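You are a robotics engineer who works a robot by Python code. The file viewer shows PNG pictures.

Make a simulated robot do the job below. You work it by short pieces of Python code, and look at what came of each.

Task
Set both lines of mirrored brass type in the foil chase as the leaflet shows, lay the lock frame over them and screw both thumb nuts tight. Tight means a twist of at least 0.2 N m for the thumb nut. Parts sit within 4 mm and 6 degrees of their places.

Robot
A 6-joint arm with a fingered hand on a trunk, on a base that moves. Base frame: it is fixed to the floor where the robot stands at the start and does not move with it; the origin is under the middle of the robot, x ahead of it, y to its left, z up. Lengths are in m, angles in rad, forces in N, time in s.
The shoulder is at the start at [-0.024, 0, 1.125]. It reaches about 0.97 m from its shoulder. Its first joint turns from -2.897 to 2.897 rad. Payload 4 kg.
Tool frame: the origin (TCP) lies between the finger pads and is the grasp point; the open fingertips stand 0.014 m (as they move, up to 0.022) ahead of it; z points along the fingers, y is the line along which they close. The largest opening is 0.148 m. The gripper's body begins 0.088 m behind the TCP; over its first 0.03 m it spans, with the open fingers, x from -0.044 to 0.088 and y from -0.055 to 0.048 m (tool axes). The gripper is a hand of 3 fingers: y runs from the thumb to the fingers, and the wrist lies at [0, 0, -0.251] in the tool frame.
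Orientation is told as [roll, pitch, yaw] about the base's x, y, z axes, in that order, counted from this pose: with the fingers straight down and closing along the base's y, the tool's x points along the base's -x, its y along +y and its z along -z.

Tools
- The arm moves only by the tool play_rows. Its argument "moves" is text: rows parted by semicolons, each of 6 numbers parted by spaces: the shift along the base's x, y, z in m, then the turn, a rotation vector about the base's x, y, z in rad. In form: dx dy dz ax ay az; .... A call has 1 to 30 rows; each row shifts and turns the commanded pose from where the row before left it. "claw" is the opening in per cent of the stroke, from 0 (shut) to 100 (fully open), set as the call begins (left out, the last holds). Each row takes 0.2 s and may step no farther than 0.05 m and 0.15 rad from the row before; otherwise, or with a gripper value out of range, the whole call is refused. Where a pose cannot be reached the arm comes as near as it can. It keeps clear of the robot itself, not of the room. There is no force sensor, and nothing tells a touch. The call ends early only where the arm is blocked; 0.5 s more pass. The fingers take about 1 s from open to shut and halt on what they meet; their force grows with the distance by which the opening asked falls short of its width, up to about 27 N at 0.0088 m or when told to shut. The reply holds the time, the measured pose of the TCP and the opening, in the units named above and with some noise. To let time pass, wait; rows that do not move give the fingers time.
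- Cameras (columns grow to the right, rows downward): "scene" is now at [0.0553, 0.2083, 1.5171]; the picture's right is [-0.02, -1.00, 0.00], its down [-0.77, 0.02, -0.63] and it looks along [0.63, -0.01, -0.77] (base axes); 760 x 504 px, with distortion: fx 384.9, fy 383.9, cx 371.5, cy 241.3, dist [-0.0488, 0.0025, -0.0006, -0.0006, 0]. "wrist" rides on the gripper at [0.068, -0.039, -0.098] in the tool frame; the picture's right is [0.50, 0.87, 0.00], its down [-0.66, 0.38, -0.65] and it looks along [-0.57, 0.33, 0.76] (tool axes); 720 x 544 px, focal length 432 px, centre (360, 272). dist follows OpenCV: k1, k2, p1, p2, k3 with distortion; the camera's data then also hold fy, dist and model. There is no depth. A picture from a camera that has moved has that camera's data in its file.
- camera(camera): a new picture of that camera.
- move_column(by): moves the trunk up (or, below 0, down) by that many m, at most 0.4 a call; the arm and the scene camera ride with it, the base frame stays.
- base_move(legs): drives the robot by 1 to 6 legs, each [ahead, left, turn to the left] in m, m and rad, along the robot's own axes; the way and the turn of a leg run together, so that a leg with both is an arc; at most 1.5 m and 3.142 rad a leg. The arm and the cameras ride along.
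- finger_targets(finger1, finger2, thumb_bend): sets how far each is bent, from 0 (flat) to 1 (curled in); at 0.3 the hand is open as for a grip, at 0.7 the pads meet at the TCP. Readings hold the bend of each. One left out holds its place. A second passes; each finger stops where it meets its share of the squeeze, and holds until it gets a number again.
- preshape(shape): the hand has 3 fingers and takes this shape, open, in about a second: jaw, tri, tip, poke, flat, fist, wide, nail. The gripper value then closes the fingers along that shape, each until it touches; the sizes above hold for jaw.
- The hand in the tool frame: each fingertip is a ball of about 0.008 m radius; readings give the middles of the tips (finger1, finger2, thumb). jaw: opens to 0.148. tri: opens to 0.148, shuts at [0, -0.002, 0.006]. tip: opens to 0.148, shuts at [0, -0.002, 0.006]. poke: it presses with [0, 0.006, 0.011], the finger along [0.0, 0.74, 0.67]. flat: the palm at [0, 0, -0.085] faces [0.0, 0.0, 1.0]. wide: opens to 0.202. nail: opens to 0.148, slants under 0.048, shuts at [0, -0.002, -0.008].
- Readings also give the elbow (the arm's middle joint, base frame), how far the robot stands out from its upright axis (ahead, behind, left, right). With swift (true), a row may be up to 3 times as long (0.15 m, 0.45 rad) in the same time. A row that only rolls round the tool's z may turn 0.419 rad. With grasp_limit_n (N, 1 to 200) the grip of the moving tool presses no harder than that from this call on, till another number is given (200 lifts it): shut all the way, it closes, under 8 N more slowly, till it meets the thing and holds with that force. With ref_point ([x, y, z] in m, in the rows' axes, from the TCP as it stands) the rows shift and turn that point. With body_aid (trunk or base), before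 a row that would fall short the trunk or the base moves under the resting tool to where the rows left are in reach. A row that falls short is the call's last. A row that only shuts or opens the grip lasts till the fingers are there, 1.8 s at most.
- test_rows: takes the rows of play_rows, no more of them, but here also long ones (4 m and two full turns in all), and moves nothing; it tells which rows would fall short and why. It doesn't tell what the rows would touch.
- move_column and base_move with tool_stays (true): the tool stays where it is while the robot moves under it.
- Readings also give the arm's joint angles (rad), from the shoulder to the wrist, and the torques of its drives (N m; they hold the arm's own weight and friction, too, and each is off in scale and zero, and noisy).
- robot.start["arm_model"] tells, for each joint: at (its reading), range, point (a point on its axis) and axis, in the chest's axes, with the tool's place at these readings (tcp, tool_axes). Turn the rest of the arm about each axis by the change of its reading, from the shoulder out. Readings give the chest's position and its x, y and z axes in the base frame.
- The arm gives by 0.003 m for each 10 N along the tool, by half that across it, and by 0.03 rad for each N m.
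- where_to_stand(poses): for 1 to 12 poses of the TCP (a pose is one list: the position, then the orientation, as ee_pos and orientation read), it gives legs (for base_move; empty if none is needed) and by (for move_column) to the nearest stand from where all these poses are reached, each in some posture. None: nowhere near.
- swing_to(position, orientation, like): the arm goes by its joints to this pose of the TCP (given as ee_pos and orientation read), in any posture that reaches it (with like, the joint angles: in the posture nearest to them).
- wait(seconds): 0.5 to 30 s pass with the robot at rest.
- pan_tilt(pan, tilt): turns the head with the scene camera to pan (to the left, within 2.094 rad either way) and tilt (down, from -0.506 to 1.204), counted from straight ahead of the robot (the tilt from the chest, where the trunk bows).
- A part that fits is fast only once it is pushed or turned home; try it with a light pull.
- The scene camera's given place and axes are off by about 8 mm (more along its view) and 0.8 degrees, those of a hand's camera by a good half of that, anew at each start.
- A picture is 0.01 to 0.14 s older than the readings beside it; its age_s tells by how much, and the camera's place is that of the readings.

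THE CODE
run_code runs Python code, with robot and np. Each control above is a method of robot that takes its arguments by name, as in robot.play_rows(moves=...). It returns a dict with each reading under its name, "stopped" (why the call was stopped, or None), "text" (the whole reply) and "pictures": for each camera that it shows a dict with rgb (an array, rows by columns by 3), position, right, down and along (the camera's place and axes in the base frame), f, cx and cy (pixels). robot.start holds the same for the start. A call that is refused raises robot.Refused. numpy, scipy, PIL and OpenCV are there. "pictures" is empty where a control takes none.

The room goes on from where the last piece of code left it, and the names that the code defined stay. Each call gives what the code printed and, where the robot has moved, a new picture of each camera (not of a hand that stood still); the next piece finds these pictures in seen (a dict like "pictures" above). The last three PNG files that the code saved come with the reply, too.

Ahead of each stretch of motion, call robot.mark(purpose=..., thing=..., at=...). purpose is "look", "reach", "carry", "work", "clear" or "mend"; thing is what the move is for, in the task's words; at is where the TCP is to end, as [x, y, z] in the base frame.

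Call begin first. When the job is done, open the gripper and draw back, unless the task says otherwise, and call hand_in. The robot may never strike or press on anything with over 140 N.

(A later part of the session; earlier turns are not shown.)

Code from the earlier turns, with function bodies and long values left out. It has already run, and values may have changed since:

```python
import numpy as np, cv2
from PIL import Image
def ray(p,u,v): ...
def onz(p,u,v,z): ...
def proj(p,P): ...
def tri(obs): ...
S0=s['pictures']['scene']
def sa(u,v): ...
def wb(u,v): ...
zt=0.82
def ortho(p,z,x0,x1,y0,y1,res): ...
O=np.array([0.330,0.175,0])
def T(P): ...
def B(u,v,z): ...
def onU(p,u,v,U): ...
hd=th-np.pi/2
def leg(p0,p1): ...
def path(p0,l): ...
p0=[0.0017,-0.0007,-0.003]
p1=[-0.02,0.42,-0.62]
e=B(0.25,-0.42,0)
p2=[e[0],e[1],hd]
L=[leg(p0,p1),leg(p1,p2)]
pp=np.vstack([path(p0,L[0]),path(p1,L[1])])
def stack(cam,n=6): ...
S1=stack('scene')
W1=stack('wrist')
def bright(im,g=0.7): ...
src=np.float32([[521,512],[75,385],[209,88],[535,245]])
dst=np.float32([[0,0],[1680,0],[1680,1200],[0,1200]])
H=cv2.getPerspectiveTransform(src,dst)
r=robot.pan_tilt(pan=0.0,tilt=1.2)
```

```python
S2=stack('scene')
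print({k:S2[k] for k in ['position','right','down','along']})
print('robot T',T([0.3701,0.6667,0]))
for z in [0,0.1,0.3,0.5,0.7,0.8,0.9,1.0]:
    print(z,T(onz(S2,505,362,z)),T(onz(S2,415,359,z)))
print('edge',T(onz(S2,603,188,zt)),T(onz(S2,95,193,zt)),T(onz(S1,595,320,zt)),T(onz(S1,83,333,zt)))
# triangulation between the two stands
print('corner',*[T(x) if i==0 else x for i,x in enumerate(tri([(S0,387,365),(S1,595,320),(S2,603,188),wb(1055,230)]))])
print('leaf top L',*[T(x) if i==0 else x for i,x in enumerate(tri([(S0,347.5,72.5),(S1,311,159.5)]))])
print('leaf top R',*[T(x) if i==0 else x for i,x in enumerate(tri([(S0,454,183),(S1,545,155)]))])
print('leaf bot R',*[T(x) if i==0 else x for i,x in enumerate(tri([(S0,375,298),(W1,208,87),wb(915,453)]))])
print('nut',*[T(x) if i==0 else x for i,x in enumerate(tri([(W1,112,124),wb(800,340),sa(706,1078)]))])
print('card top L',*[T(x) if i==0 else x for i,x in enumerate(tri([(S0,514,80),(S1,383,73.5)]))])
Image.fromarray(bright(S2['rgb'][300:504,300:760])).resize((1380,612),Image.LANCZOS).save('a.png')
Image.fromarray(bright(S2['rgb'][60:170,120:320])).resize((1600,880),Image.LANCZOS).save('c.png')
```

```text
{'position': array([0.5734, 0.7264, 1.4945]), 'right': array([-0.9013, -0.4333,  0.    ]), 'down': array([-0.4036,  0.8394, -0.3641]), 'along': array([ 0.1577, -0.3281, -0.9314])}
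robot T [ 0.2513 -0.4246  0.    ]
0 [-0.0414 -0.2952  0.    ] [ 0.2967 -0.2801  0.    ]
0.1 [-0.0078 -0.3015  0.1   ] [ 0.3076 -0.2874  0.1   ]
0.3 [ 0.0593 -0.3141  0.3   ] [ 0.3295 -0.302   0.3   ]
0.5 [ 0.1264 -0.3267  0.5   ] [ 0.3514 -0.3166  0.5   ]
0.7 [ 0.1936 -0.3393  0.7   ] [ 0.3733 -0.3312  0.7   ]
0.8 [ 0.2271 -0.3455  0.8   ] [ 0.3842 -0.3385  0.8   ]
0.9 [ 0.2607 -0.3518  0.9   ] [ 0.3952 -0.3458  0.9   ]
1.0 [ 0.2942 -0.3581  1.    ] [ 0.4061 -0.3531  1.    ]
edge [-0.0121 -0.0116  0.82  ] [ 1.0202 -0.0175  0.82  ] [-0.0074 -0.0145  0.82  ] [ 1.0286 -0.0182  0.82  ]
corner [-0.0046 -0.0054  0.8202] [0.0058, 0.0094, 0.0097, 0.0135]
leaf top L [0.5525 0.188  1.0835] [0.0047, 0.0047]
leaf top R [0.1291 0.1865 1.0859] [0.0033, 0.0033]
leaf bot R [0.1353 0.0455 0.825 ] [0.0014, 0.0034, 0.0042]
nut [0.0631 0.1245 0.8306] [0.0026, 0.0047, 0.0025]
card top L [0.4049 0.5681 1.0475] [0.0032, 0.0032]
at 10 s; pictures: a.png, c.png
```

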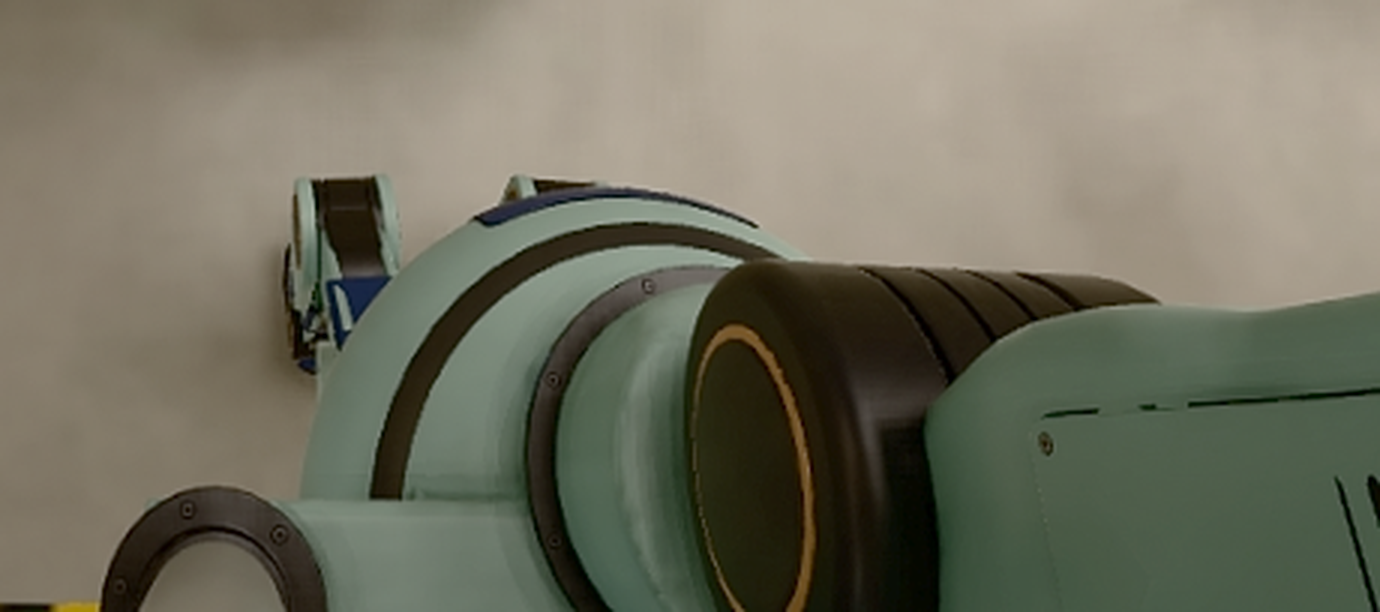

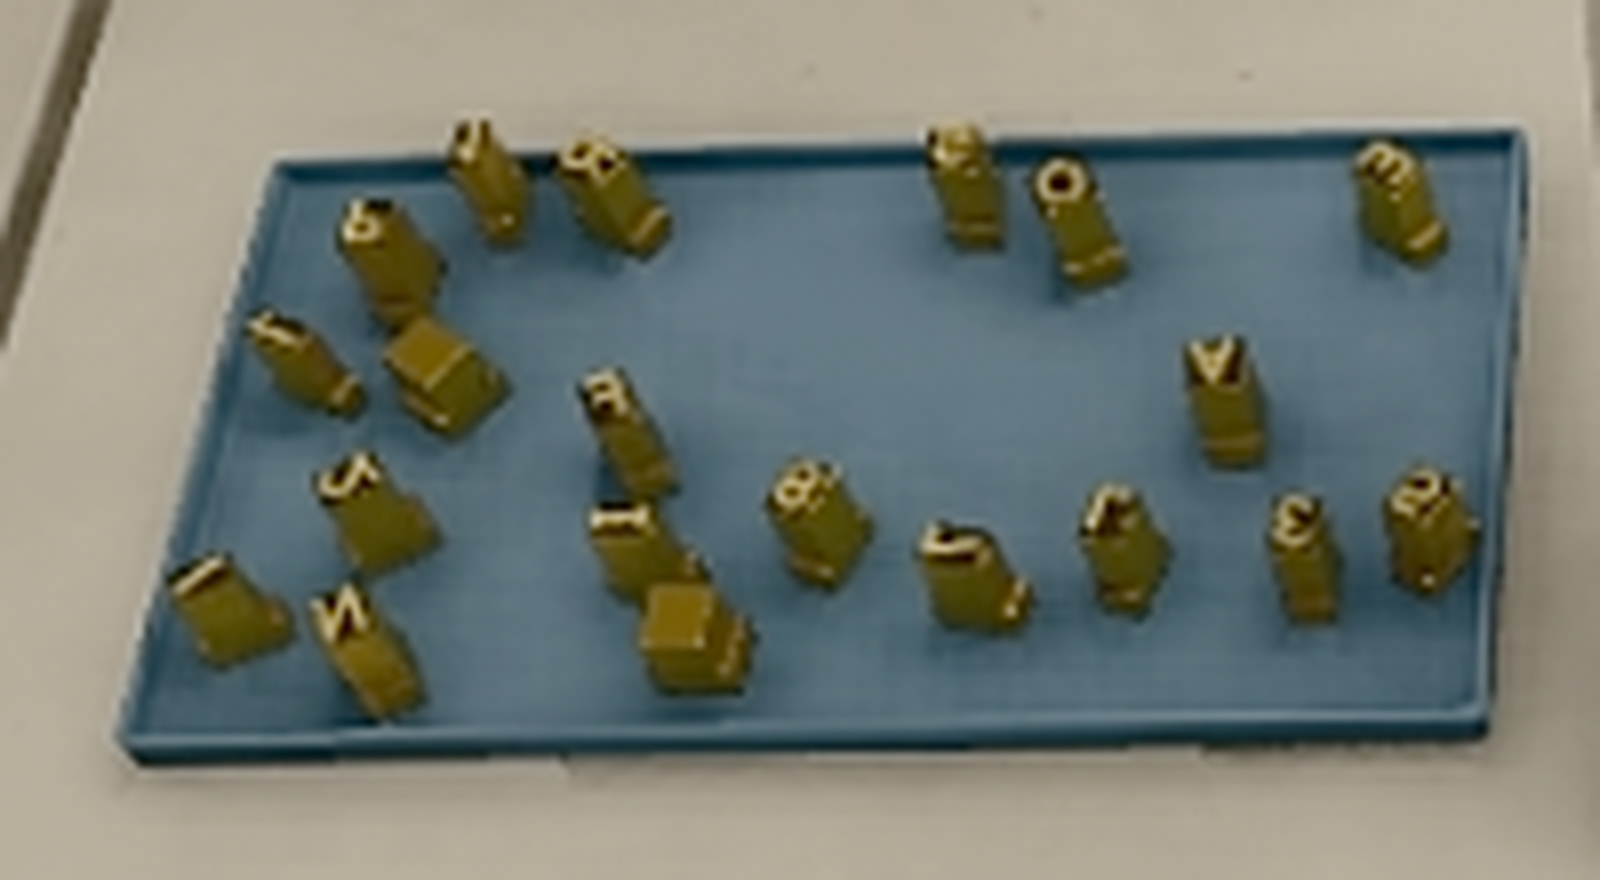

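```python
e=B(0.53,-0.175,0); cur=r['robot x, y, heading']
L=[leg(cur,[e[0],e[1],hd])]; print(L)
robot.mark(purpose="reach",thing="brass type in the tray",at=[float(x) for x in B(0.513,0.17,1.155)])
r=robot.base_move(legs=L); print(r['text'])
print(T(r['robot x, y, heading'][:2]+[0]))
```

```text
[[0.24980615930569097, 0.2785205048308708, -0.0017963267948963857]]
clock: 12.7
ee_pos: [0.8607, 0.2417, 1.1542]
orientation: [0.0, 0.0, -1.124]
width: 0.1477
shape: jaw
bend: [0.3, 0.3, 0.3]
fingertips: [[0.0707, 0.0409, 0.0064], [-0.0717, 0.0408, 0.0059], [0.0003, -0.0821, 0.0056]]
joint angles: [0.052, -0.14, 0.0, 1.965, 0.007, 1.183, -1.625]
joint torques: [1.2, -9.69, 0.31, -8.32, -0.07, 0.03, 0.06]
elbow: [0.7347, 0.5501, 1.4962]
trunk travel left (down, up): [-0.275, 0.042]
robot x, y, heading: [0.7282, 0.5599, -1.125]
stands out: [0.427, 0.278, 0.334, 0.26]
chest position: [0.7028, 0.6091, 1.1297]
chest axes: [[0.4289, -0.8937, -0.1317], [0.9016, 0.4326, 0.0004], [0.0566, -0.1189, 0.9913]]
head pan, tilt: [0.0, 1.199]
[ 0.5265 -0.1718  0.    ]
at 13 s; pictures: scene, wrist
```

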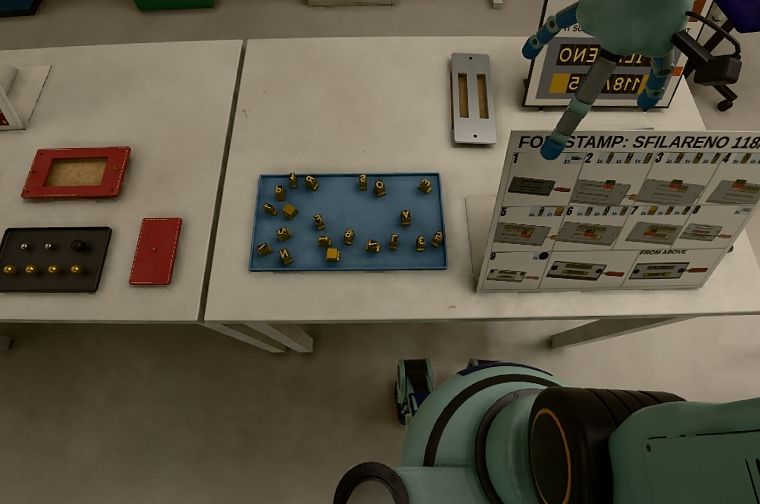

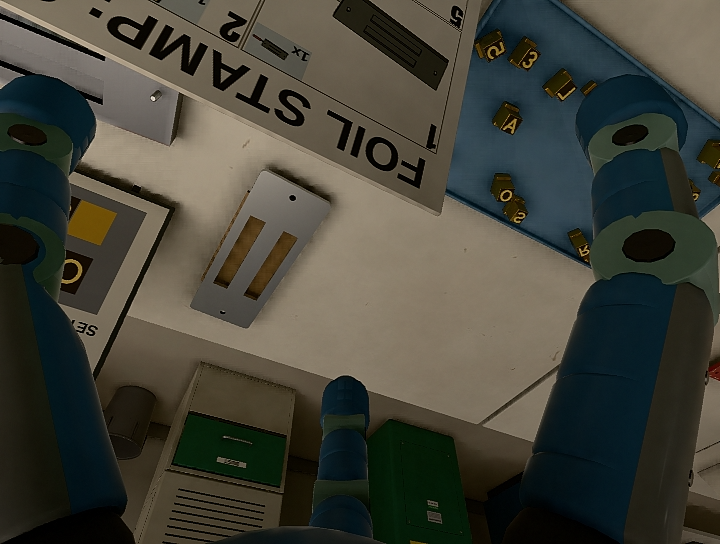

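```python
S3=stack('scene');W3=stack('wrist')
def crop(p,x0,y0,x1,y1,k,name,g=0.7):
    im=p['rgb'] if isinstance(p,dict) else p
    Image.fromarray(bright(im[y0:y1,x0:x1],g)).resize(((x1-x0)*k,(y1-y0)*k),Image.LANCZOS).save(name)
crop(S3,240,160,460,285,7,'a.png')
crop(S3,430,0,760,320,4,'b.png')
crop(W3,0,0,720,544,2,'c.png')
```

```text
at 13 s; pictures: a.png, b.png, c.png
```

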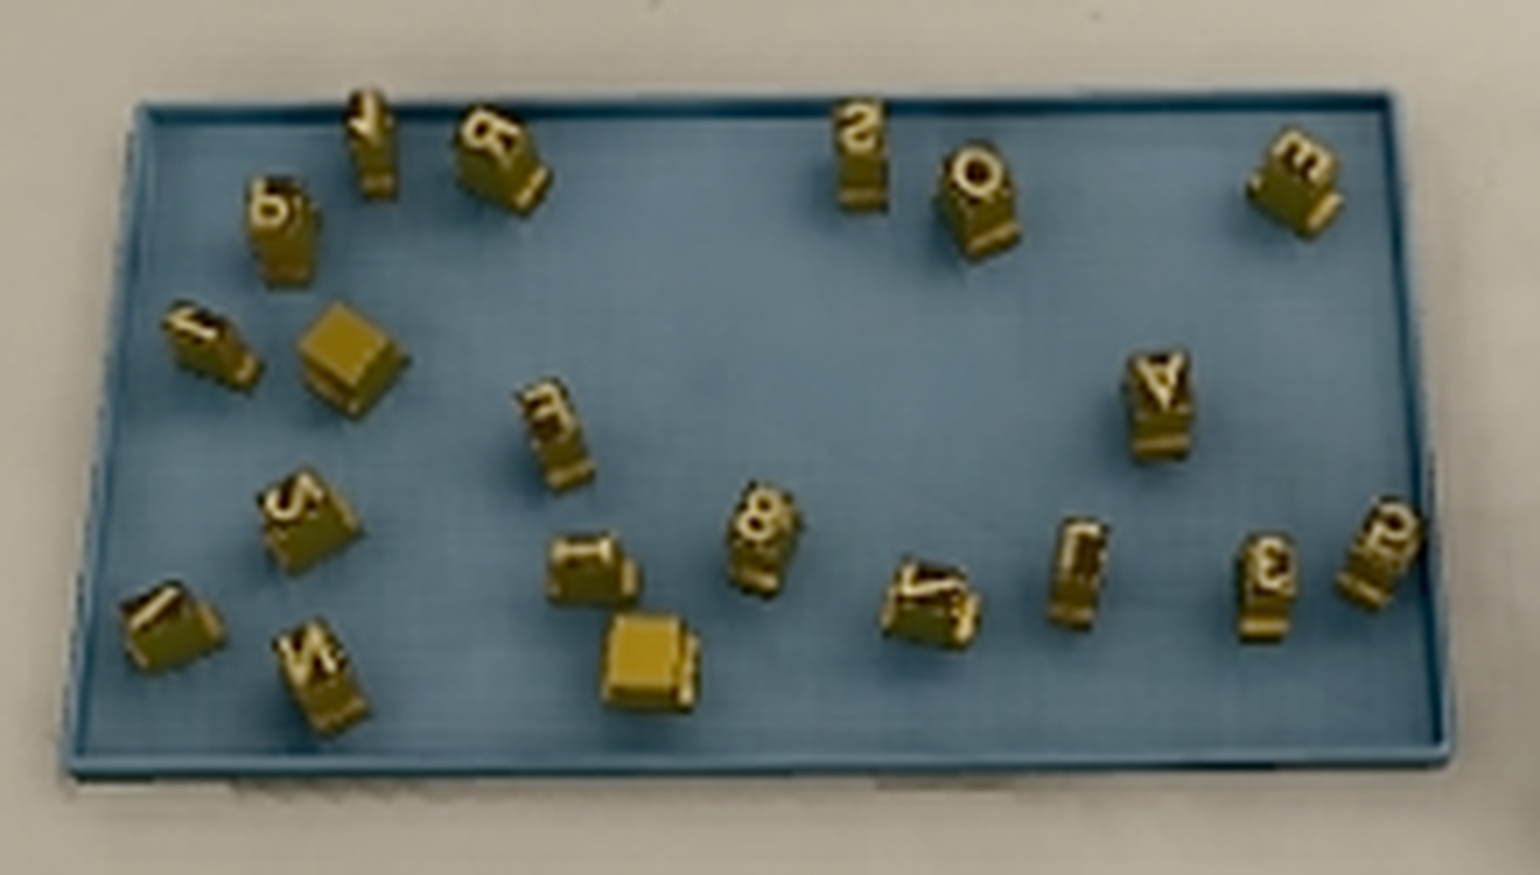

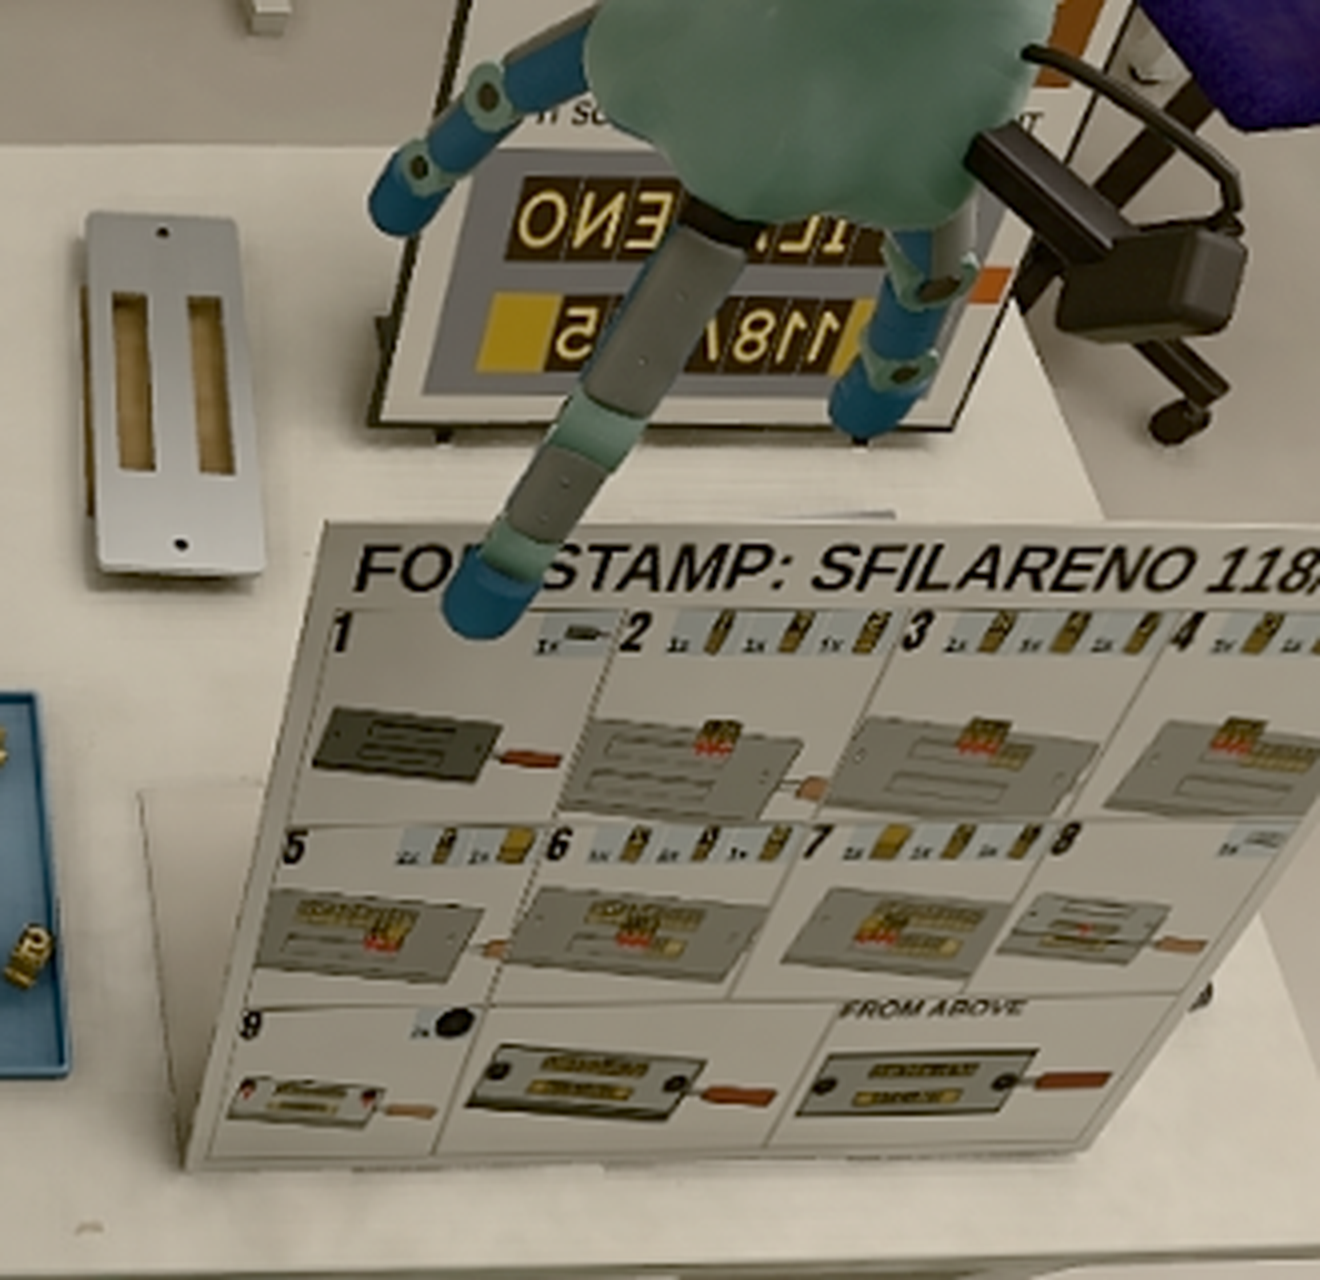

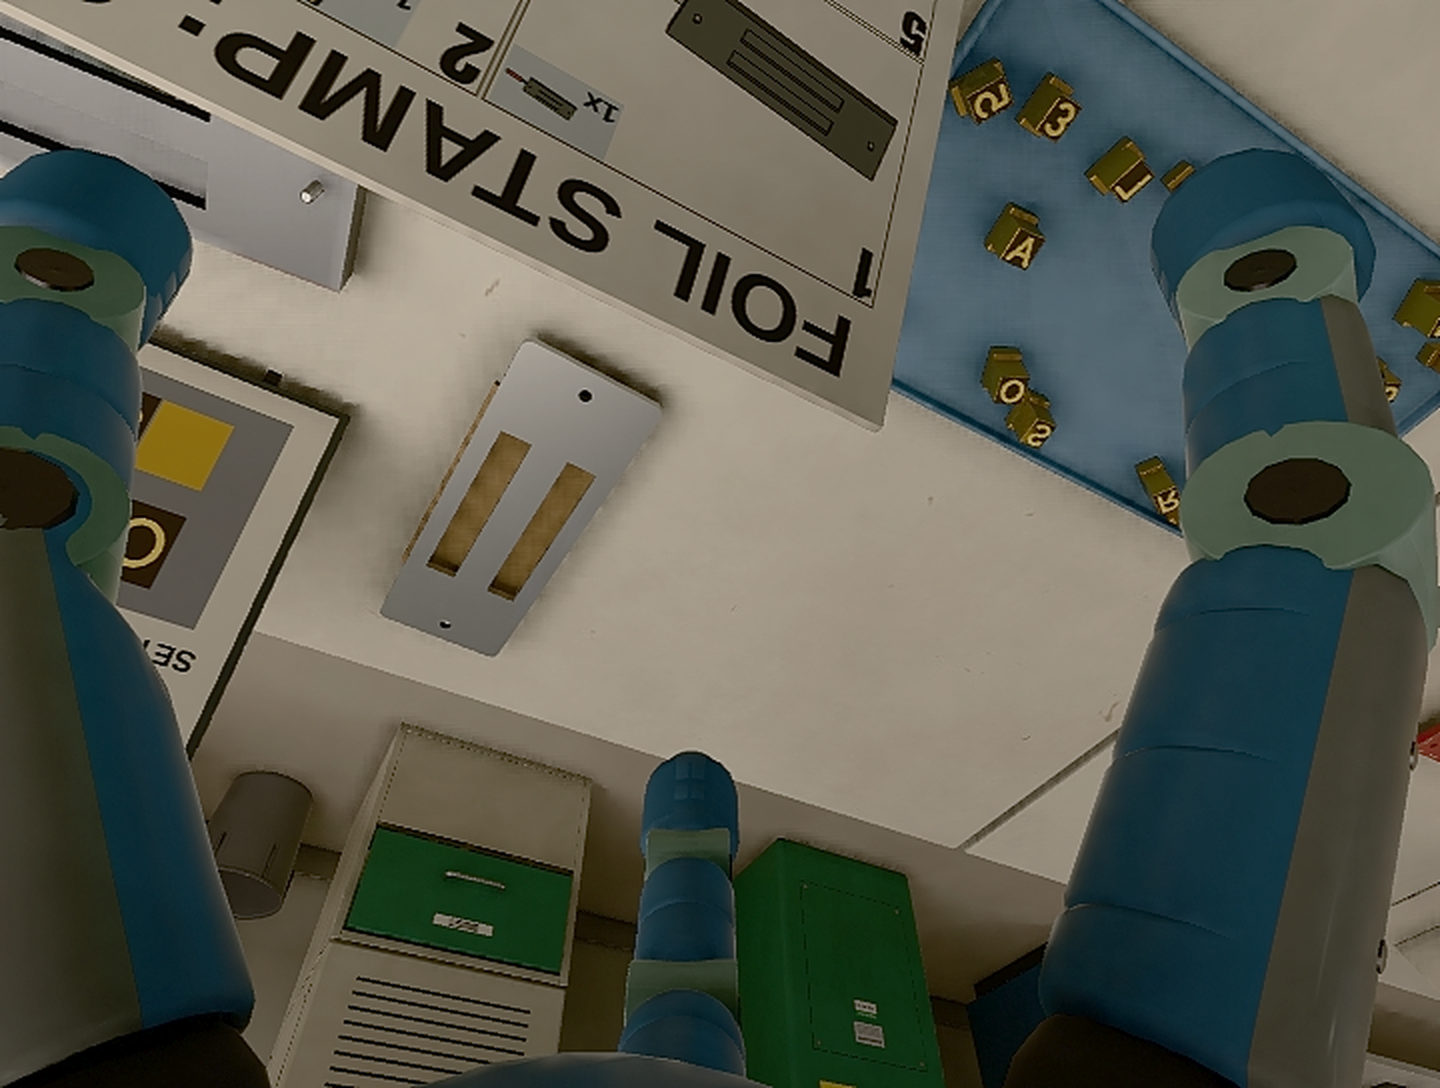

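```python
import time, pickle
from scipy.spatial.transform import Rotation as Rot
from scipy.optimize import least_squares, minimize
from scipy.interpolate import CubicSpline, PchipInterpolator
rs=[robot.camera(camera='wrist') for i in range(10)]
print(rs[0].keys()); print(rs[0]['text'])
for k in ['position','along','right']:
    a=np.array([x['pictures']['wrist'][k] for x in rs]); print(k,a.mean(0),a.std(0))
if 'ee_pos' in rs[0]:
    for k in ['ee_pos','orientation','joint angles']:
        a=np.array([x[k] for x in rs]); print(k,a.mean(0),a.std(0))
a=np.array([x['pictures']['wrist']['rgb'] for x in rs]).astype(float); print('pix noise',a.std(0).mean())
px=dict(one_a=(370,120),R=(490,130),P=(270,205),one_b=(190,320),Qa=(345,345),F=(545,405),two=(290,497),slash=(150,605),N=(305,655),I=(580,550),Qb=(640,650),eight=(760,513),seven=(930,580),L=(1085,545),three=(1272,562),five=(1397,523),A=(1160,378),S=(862,125),O=(975,172),E=(1300,160))
def s3(u,v): return (S3,240+(u+.5)/7-.5,160+(v+.5)/7-.5)
def w3(u,v): return (W3,(u+.5)/2-.5,(v+.5)/2-.5)
for n,uv in dict(A=(1021,250),five=(991,103),three=(1060,119),O=(1012,392),S=(1040,433),L=(1132,186)).items():
    X,e=tri([s3(*px[n]),w3(*uv)]); print(n,T(X),e)
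for n in px: print(n,T(onz(*s3(*px[n]),0.855)))
```

```text
dict_keys(['stopped', 'text', 'taken', 'pictures'])
taken
position [0.7972 0.2862 1.2521] [0. 0. 0.]
along [ 0.541  -0.369  -0.7558] [0. 0. 0.]
right [0.5654 0.8248 0.0018] [0. 0. 0.]
pix noise 2.255963391487516
A [0.6728 0.1723 0.8487] [0.0037, 0.0037]
five [0.6145 0.1289 0.854 ] [0.0048, 0.0048]
three [0.6466 0.1197 0.8495] [0.0044, 0.0044]
O [0.7207 0.2328 0.852 ] [0.0031, 0.0031]
S [0.7511 0.2452 0.8541] [0.0019, 0.0019]
L [0.6946 0.1244 0.8504] [0.0044, 0.0044]
one_a [0.8852 0.245  0.855 ]
R [0.8521 0.2416 0.855 ]
P [0.9104 0.2187 0.855 ]
one_b [0.9288 0.1841 0.855 ]
Qa [0.8869 0.1764 0.855 ]
F [0.8331 0.1586 0.855 ]
two [0.8979 0.1327 0.855 ]
slash [0.9314 0.103  0.855 ]
N [0.8906 0.0893 0.855 ]
I [0.8222 0.1176 0.855 ]
Qb [0.806  0.0903 0.855 ]
eight [0.7763 0.1276 0.855 ]
seven [0.7327 0.1089 0.855 ]
L [0.693  0.1183 0.855 ]
three [0.6453 0.1134 0.855 ]
five [0.6125 0.124  0.855 ]
A [0.672  0.1656 0.855 ]
S [0.7505 0.2425 0.855 ]
O [0.7199 0.2277 0.855 ]
E [0.6315 0.2311 0.855 ]
at 13 s; pictures: none, as the robot has not moved
```

```python
R0=np.diag([-1.,1,-1])
def Rof(o): return Rot.from_euler('xyz',o).as_matrix()@R0
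def Rpsi(psi): return Rof([0,0,hd+psi])
LOG=[]; 
st=dict(cmd=np.array([*T(r['ee_pos']),r['orientation'][2]-hd]),last=r)
def meas(r=None):
    r=r or st['last']; p=T(r['ee_pos']); psi=r['orientation'][2]-hd
    psi+=2*np.pi*round((st['cmd'][3]-psi)/(2*np.pi)); return np.array([*p,psi])
def plan(wps,vmax=0.045,wmax=0.14,acc=0.016,start=None):
    P=np.array([st['cmd'] if start is None else start]+[list(w) for w in wps],float)
    sc=np.array([1,1,1,vmax/wmax])
    def dist(D): return np.maximum(np.linalg.norm(D[:,:3],axis=1),np.abs(D[:,3])*sc[3])
    d=dist(np.diff(P,axis=0)); keep=np.r_[True,d>1e-7]; P=P[keep]; d=d[d>1e-7]
    if len(P)<2: return P
    t=np.r_[0,np.cumsum(d)]
    tt=np.linspace(0,t[-1],800)
    Q=PchipInterpolator(t,P)(tt) if len(P)>2 else P[0]+np.outer(tt/t[-1],P[1]-P[0])
    sarc=np.r_[0,np.cumsum(dist(np.diff(Q,axis=0)))]; Ltot=sarc[-1]
    n=1
    while True:
        i=np.arange(n); w=np.minimum(np.minimum((i+0.6)*acc,(n-i-0.4)*acc),vmax)
        if w.sum()>=Ltot: break
        n+=1
    ss=np.r_[0,np.cumsum(w)]*Ltot/w.sum()
    return np.stack([np.interp(ss,sarc,Q[:,k]) for k in range(4)],1)
def rows(Q):
    out=[]
    for a,b in zip(Q[:-1],Q[1:]):
        d=B(*b[:3])-B(*a[:3]); out.append('%.5f %.5f %.5f 0 0 %.5f'%(*d,b[3]-a[3]))
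    return out
def play(Q,extra=0,**kw):
    rw=rows(Q)+['0 0 0 0 0 0']*extra
    for i in range(0,len(rw),30):
        r=robot.play_rows(moves='; '.join(rw[i:i+30]),**(kw if i==0 else {}))
        st['last']=r; LOG.append((Q[-1].copy(),{k:v for k,v in r.items() if k!='pictures'}))
        if r['stopped']:
            print('STOPPED',r['stopped'],r['text']); st['cmd']=meas(r); raise RuntimeError('stopped')
    st['cmd']=Q[-1].copy(); return r
def go(*wps,vmax=0.045,wmax=0.14,acc=0.016,extra=0,**kw):
    r=play(plan(wps,vmax,wmax,acc),extra,**kw); rep(); return r
def rep():
    r=st['last']; m=meas()
    print('t',r['clock'],'meas',m,'err mm',np.round((m-st['cmd'])[:3]*1000,1),'dpsi %.3f'%(m[3]-st['cmd'][3]),'rp',r['orientation'][:2],'w',r['width'],'q',r['joint angles'])
def mark(purpose,thing,w): robot.mark(purpose=purpose,thing=thing,at=[round(float(x),4) for x in B(*w[:3])])
def test(Q): print(robot.test_rows(moves='; '.join(rows(Q)))['text'])
wps=[(0.68,0.22,1.13,-1.3),(0.78,0.27,0.99,-np.pi)]
Q=plan(wps); print(len(Q)); test(Q)
mark('reach','brass type S',wps[-1])
r=go(*wps); print(r['text'], r['pictures'].keys())
```

```text
26
every row is in reach
fingertips at the last pose, as now bent (base frame): [[1.145, 0.191, 0.984], [1.083, 0.319, 0.984], [1.224, 0.309, 0.984]]
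t 18.1 meas [ 0.7811  0.2713  0.9899 -3.1454] err mm [ 1.1  1.3 -0.1] dpsi -0.004 rp [0.001, -0.003] w 0.1477 q [-0.524, 0.457, 0.0, 1.648, -0.084, 0.925, 2.138]
clock: 18.1
ee_pos: [1.1511, 0.2729, 0.9899]
orientation: [0.001, -0.003, 2.02]
width: 0.1477
shape: jaw
bend: [0.3, 0.3, 0.3]
fingertips: [[0.0707, 0.0409, 0.0064], [-0.0717, 0.0408, 0.0059], [0.0003, -0.0821, 0.0056]]
joint angles: [-0.524, 0.457, 0.0, 1.648, -0.084, 0.925, 2.138]
joint torques: [-0.86, -19.52, 0.27, -7.5, -0.18, -0.08, 0.04]
elbow: [0.9001, 0.432, 1.4195]
joints allow a turn about the tool's z of: [0.873, -5.061]
trunk travel left (down, up): [-0.275, 0.042]
robot x, y, heading: [0.7286, 0.5598, -1.125]
stands out: [0.536, 0.278, 0.349, 0.26]
chest position: [0.7054, 0.6085, 1.1304]
chest axes: [[0.4288, -0.8937, -0.1322], [0.9016, 0.4326, 0.0], [0.0572, -0.1192, 0.9912]]
head pan, tilt: [0.0, 1.199] dict_keys([])
at 18 s; pictures: scene, wrist
```

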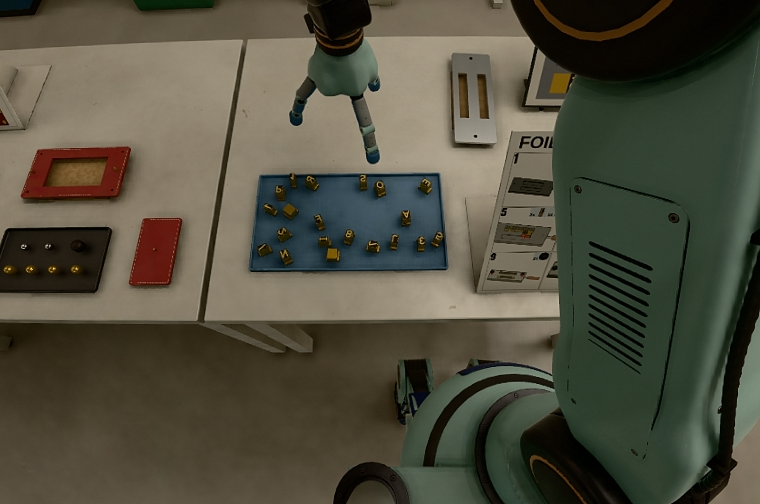

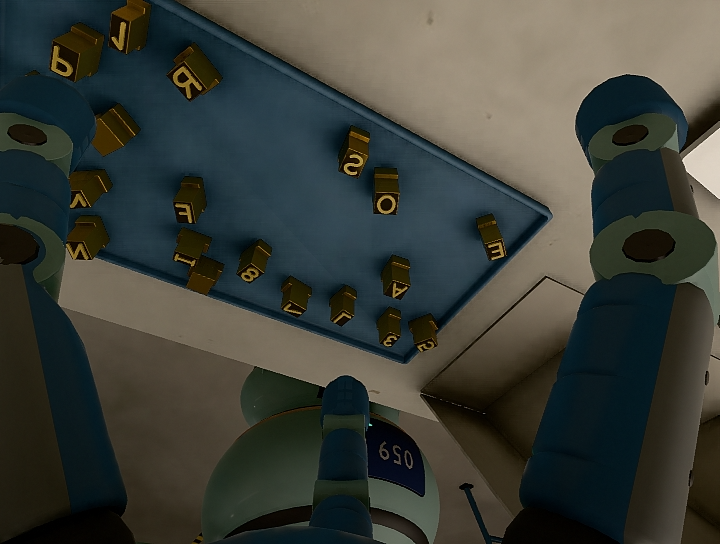

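```python
VIEWS={}
def snap(name,n=8):
    p=stack('wrist',n); p['read']={k:v for k,v in st['last'].items() if k not in('pictures','text')}; p['cmd']=st['cmd'].copy(); VIEWS[name]=p; return p
W4=snap('W4')
crop(W4,320,110,420,230,10,'a.png',0.55)
crop(W4,30,0,240,170,7,'b.png',0.55)
crop(W4,160,160,460,370,5,'c.png',0.55)
Rm=Rof(st['last']['orientation']); 
print(Rm.T@(W4['position']-st['last']['ee_pos']),Rm.T@W4['right'],Rm.T@W4['down'],Rm.T@W4['along'])
print({k:W4[k] for k in W4 if k not in('rgb','read')})
```

```text
[ 0.0678 -0.0398 -0.0987] [ 0.5017  0.8651 -0.0005] [-0.6552  0.3795 -0.6533] [-0.5648  0.3281  0.7571]
{'position': array([1.2166, 0.2289, 1.0884]), 'right': array([-0.5614, -0.8276, -0.0001]), 'down': array([-0.6249,  0.4239,  0.6556]), 'along': array([-0.5425,  0.368 , -0.7551]), 'f': 432.1, 'cx': 360.0, 'cy': 272.0, 'age_s': 0.033, 'cmd': array([ 0.78  ,  0.27  ,  0.99  , -3.1416])}
at 18 s; pictures: a.png, b.png, c.png
```

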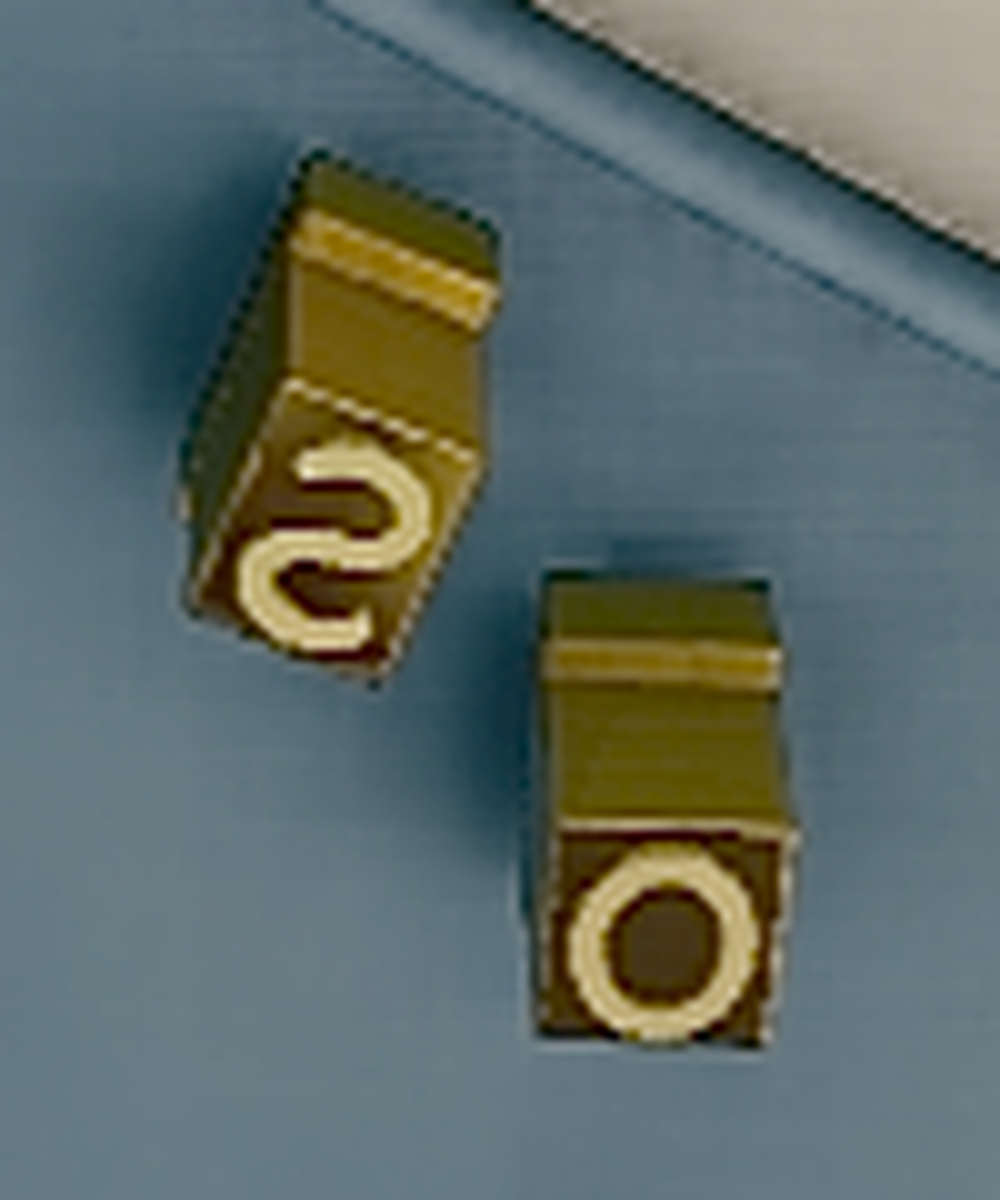

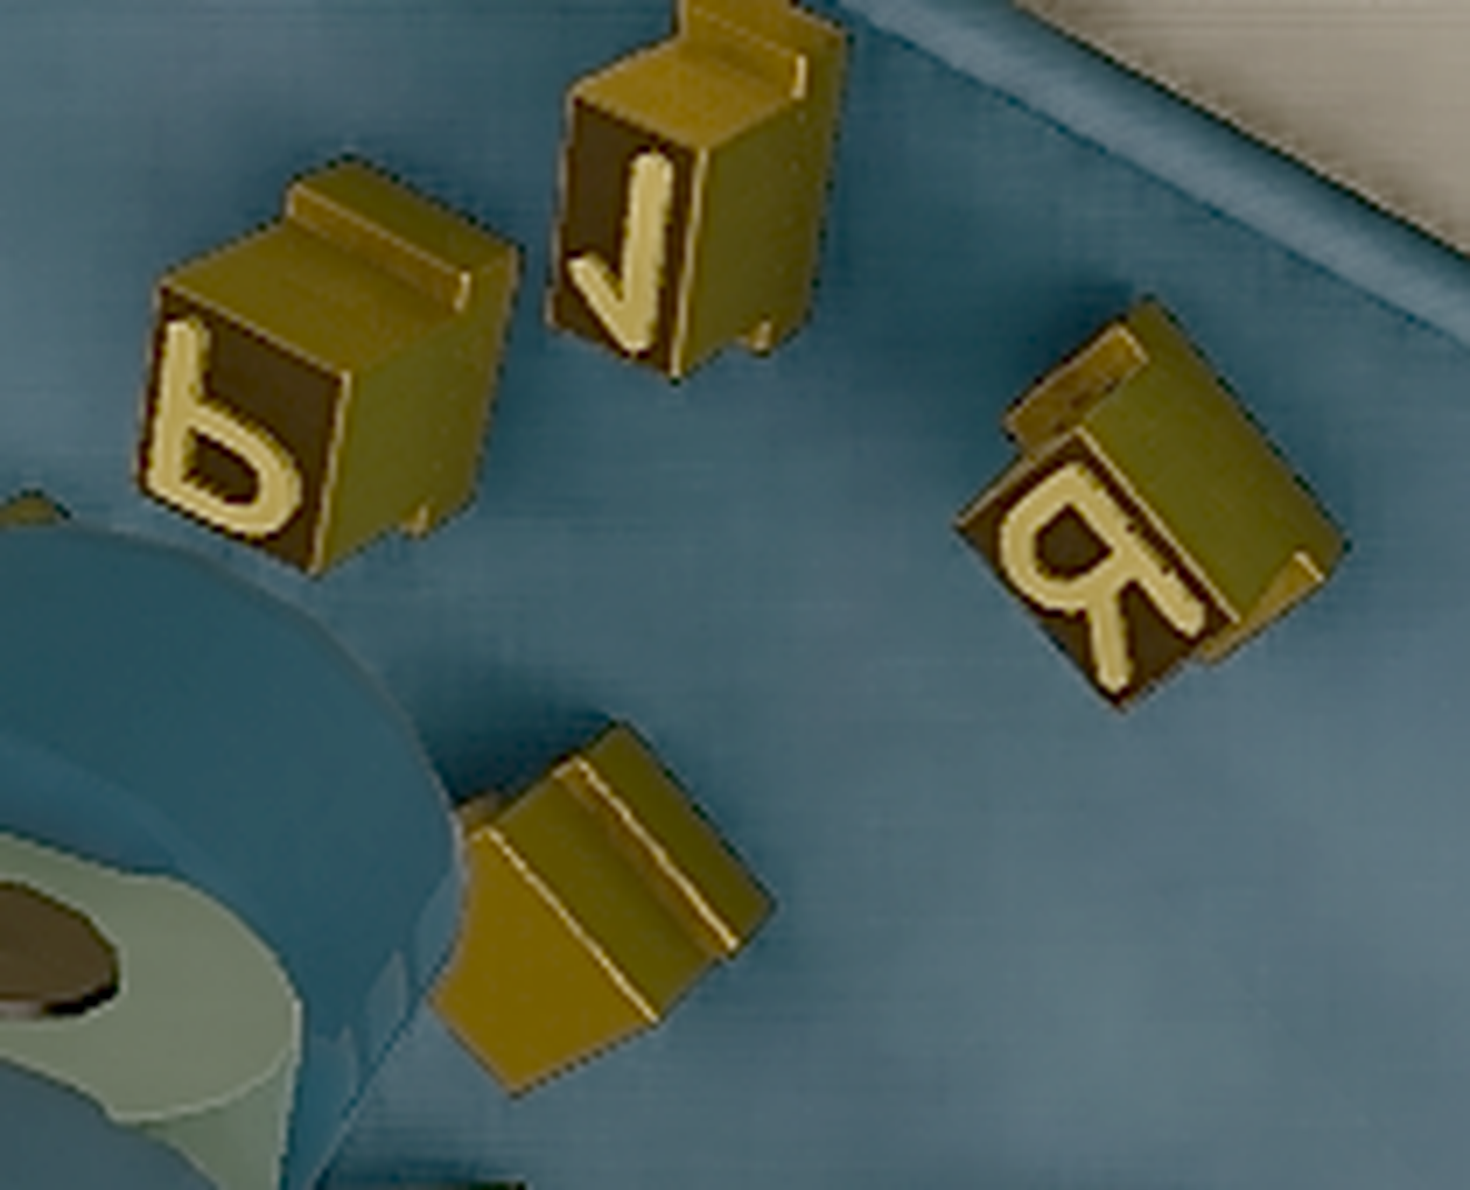

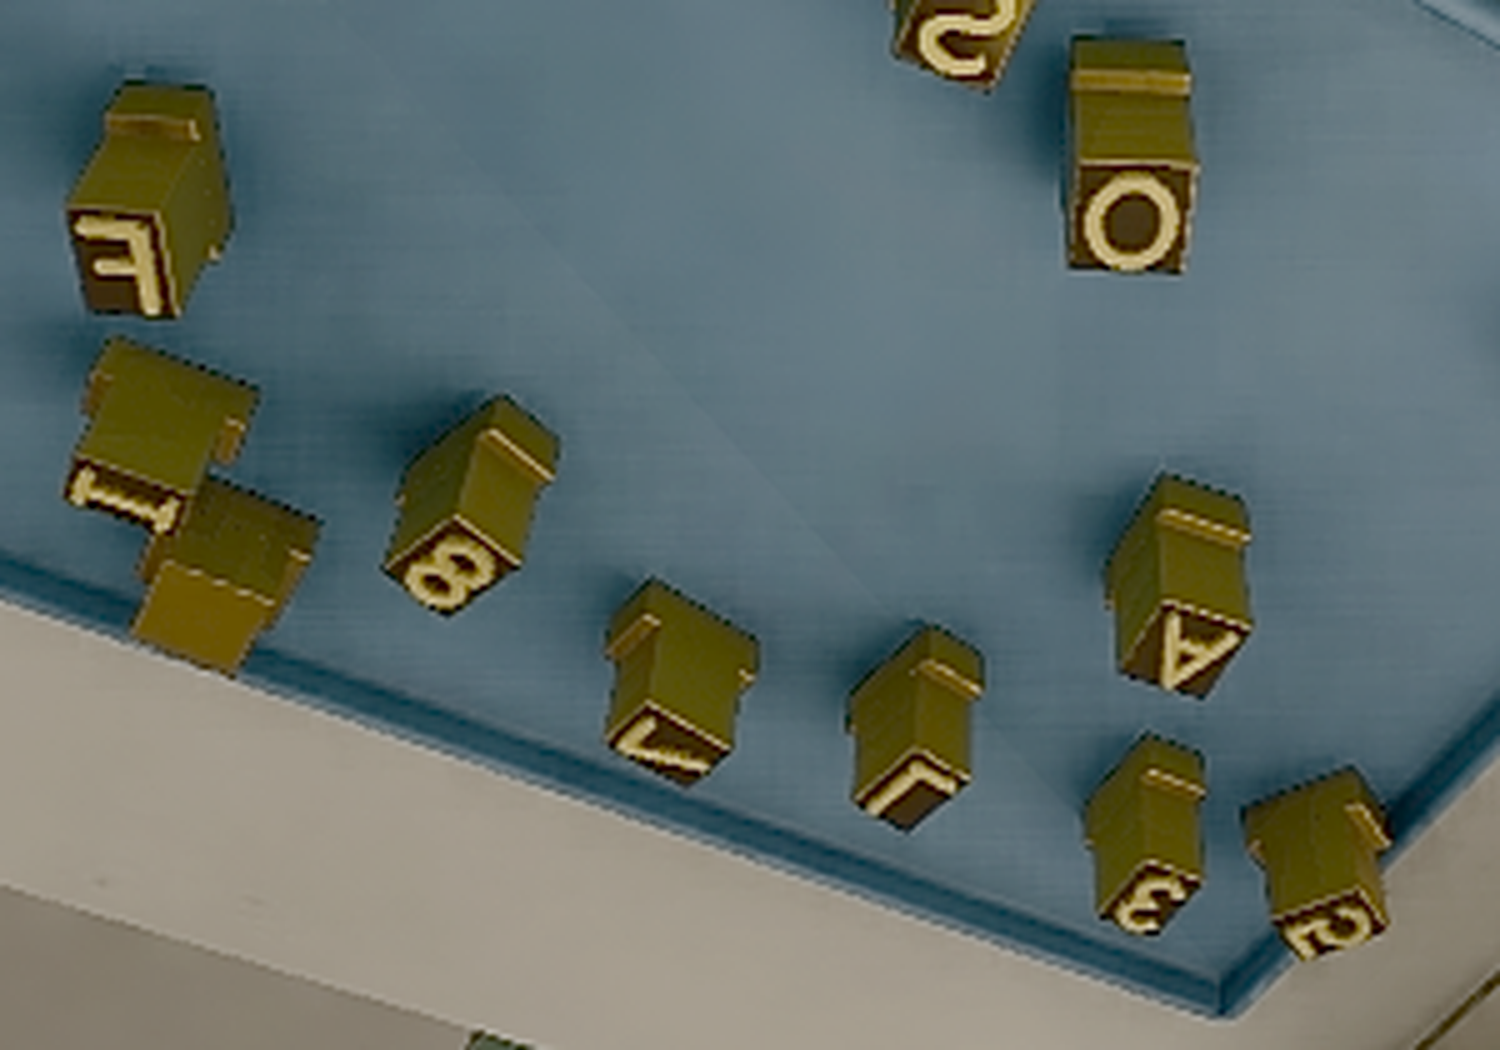

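```python
from scipy.ndimage import map_coordinates, gaussian_filter
G=dict(d=0.018,D=0.024,hf=0.008,H=0.027,z0=0.824,Hq=0.022)
def frame(al): return np.array([[np.cos(al),-np.sin(al),0],[np.sin(al),np.cos(al),0],[0,0,1]])
def boxes(w,G,quad=False):
    H=G['Hq'] if quad else G['H']
    return [(np.array([-G['D']/2,-w/2,0]),np.array([G['D']/2,w/2,G['hf']])),(np.array([-G['d']/2,-w/2,G['hf']]),np.array([G['d']/2,w/2,H]))]
CORN=np.array([[i,j,k] for i in(0,1) for j in(0,1) for k in(0,1)])
def sil(p,pos,Rm,bx,x0,y0,n,k=4):
    m=np.zeros((n*k,n*k),np.uint8)
    for lo,hi in bx:
        c=(lo+CORN*(hi-lo))@Rm.T+pos
        uv=(proj(p,c)-[x0,y0]+.5)*k-.5
        cv2.fillConvexPoly(m,cv2.convexHull(np.round(uv*16).astype(np.int32)),255,cv2.LINE_8,4)
    return cv2.resize(m,(n,n),interpolation=cv2.INTER_AREA)/255.
def brass(p):
    a=p['rgb'].astype(float)+4; x=(a[...,0]-a[...,2])/(a[...,0]+a[...,2]); return np.clip((x+0.05)/0.35,0,1)
PC={}
w0=dict(one_a=.009,R=.012,P=.012,one_b=.009,Qa=.018,F=.011,two=.011,slash=.009,N=.013,I=.008,Qb=.018,eight=.011,seven=.011,L=.011,three=.011,five=.011,A=.013,S=.011,O=.013,E=.011)
a0=dict(one_a=185,R=50,P=172,one_b=50,Qa=140,F=28,two=125,slash=118,N=30,I=90,Qb=90,eight=-20,seven=80,L=175,three=178,five=150,A=182,S=0,O=30,E=50)
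m4=brass(W4)
for n in px:
    X=onz(*s3(*px[n]),0.851-(0.005 if n[0]=='Q' else 0))
    PC[n]=dict(x=X[0],y=X[1],al=hd+np.radians(a0[n]),w=w0[n],q=n[0]=='Q')
def draw(p,PC,G,name,k=2,box=None):
    x0,y0,x1,y1=box or (0,0,p['rgb'].shape[1],p['rgb'].shape[0])
    im=cv2.resize(bright(p['rgb'][y0:y1,x0:x1],0.6),None,fx=k,fy=k,interpolation=cv2.INTER_CUBIC)
    for n,c in PC.items():
        pos=np.array([c['x'],c['y'],c.get('z',G['z0'])]);Rm=c.get('R',frame(c['al']))
        if (pos-p['position'])@p['along']<0.03: continue
        for lo,hi in boxes(c['w'],G,c['q']):
            uv=(proj(p,(lo+CORN*(hi-lo))@Rm.T+pos)-[x0,y0]+.5)*k-.5
            for i in range(8):
                for j in range(i):
                    if np.abs(CORN[i]-CORN[j]).sum()==1: cv2.line(im,tuple(np.round(uv[i]*16).astype(int)),tuple(np.round(uv[j]*16).astype(int)),(255,40,40),1,cv2.LINE_AA,4)
    Image.fromarray(im).save(name)
draw(W4,PC,G,'a.png',3,(0,0,540,380))
draw(W3,PC,G,'b.png',4,(450,0,720,280))
```

```text
at 18 s; pictures: a.png, b.png
```

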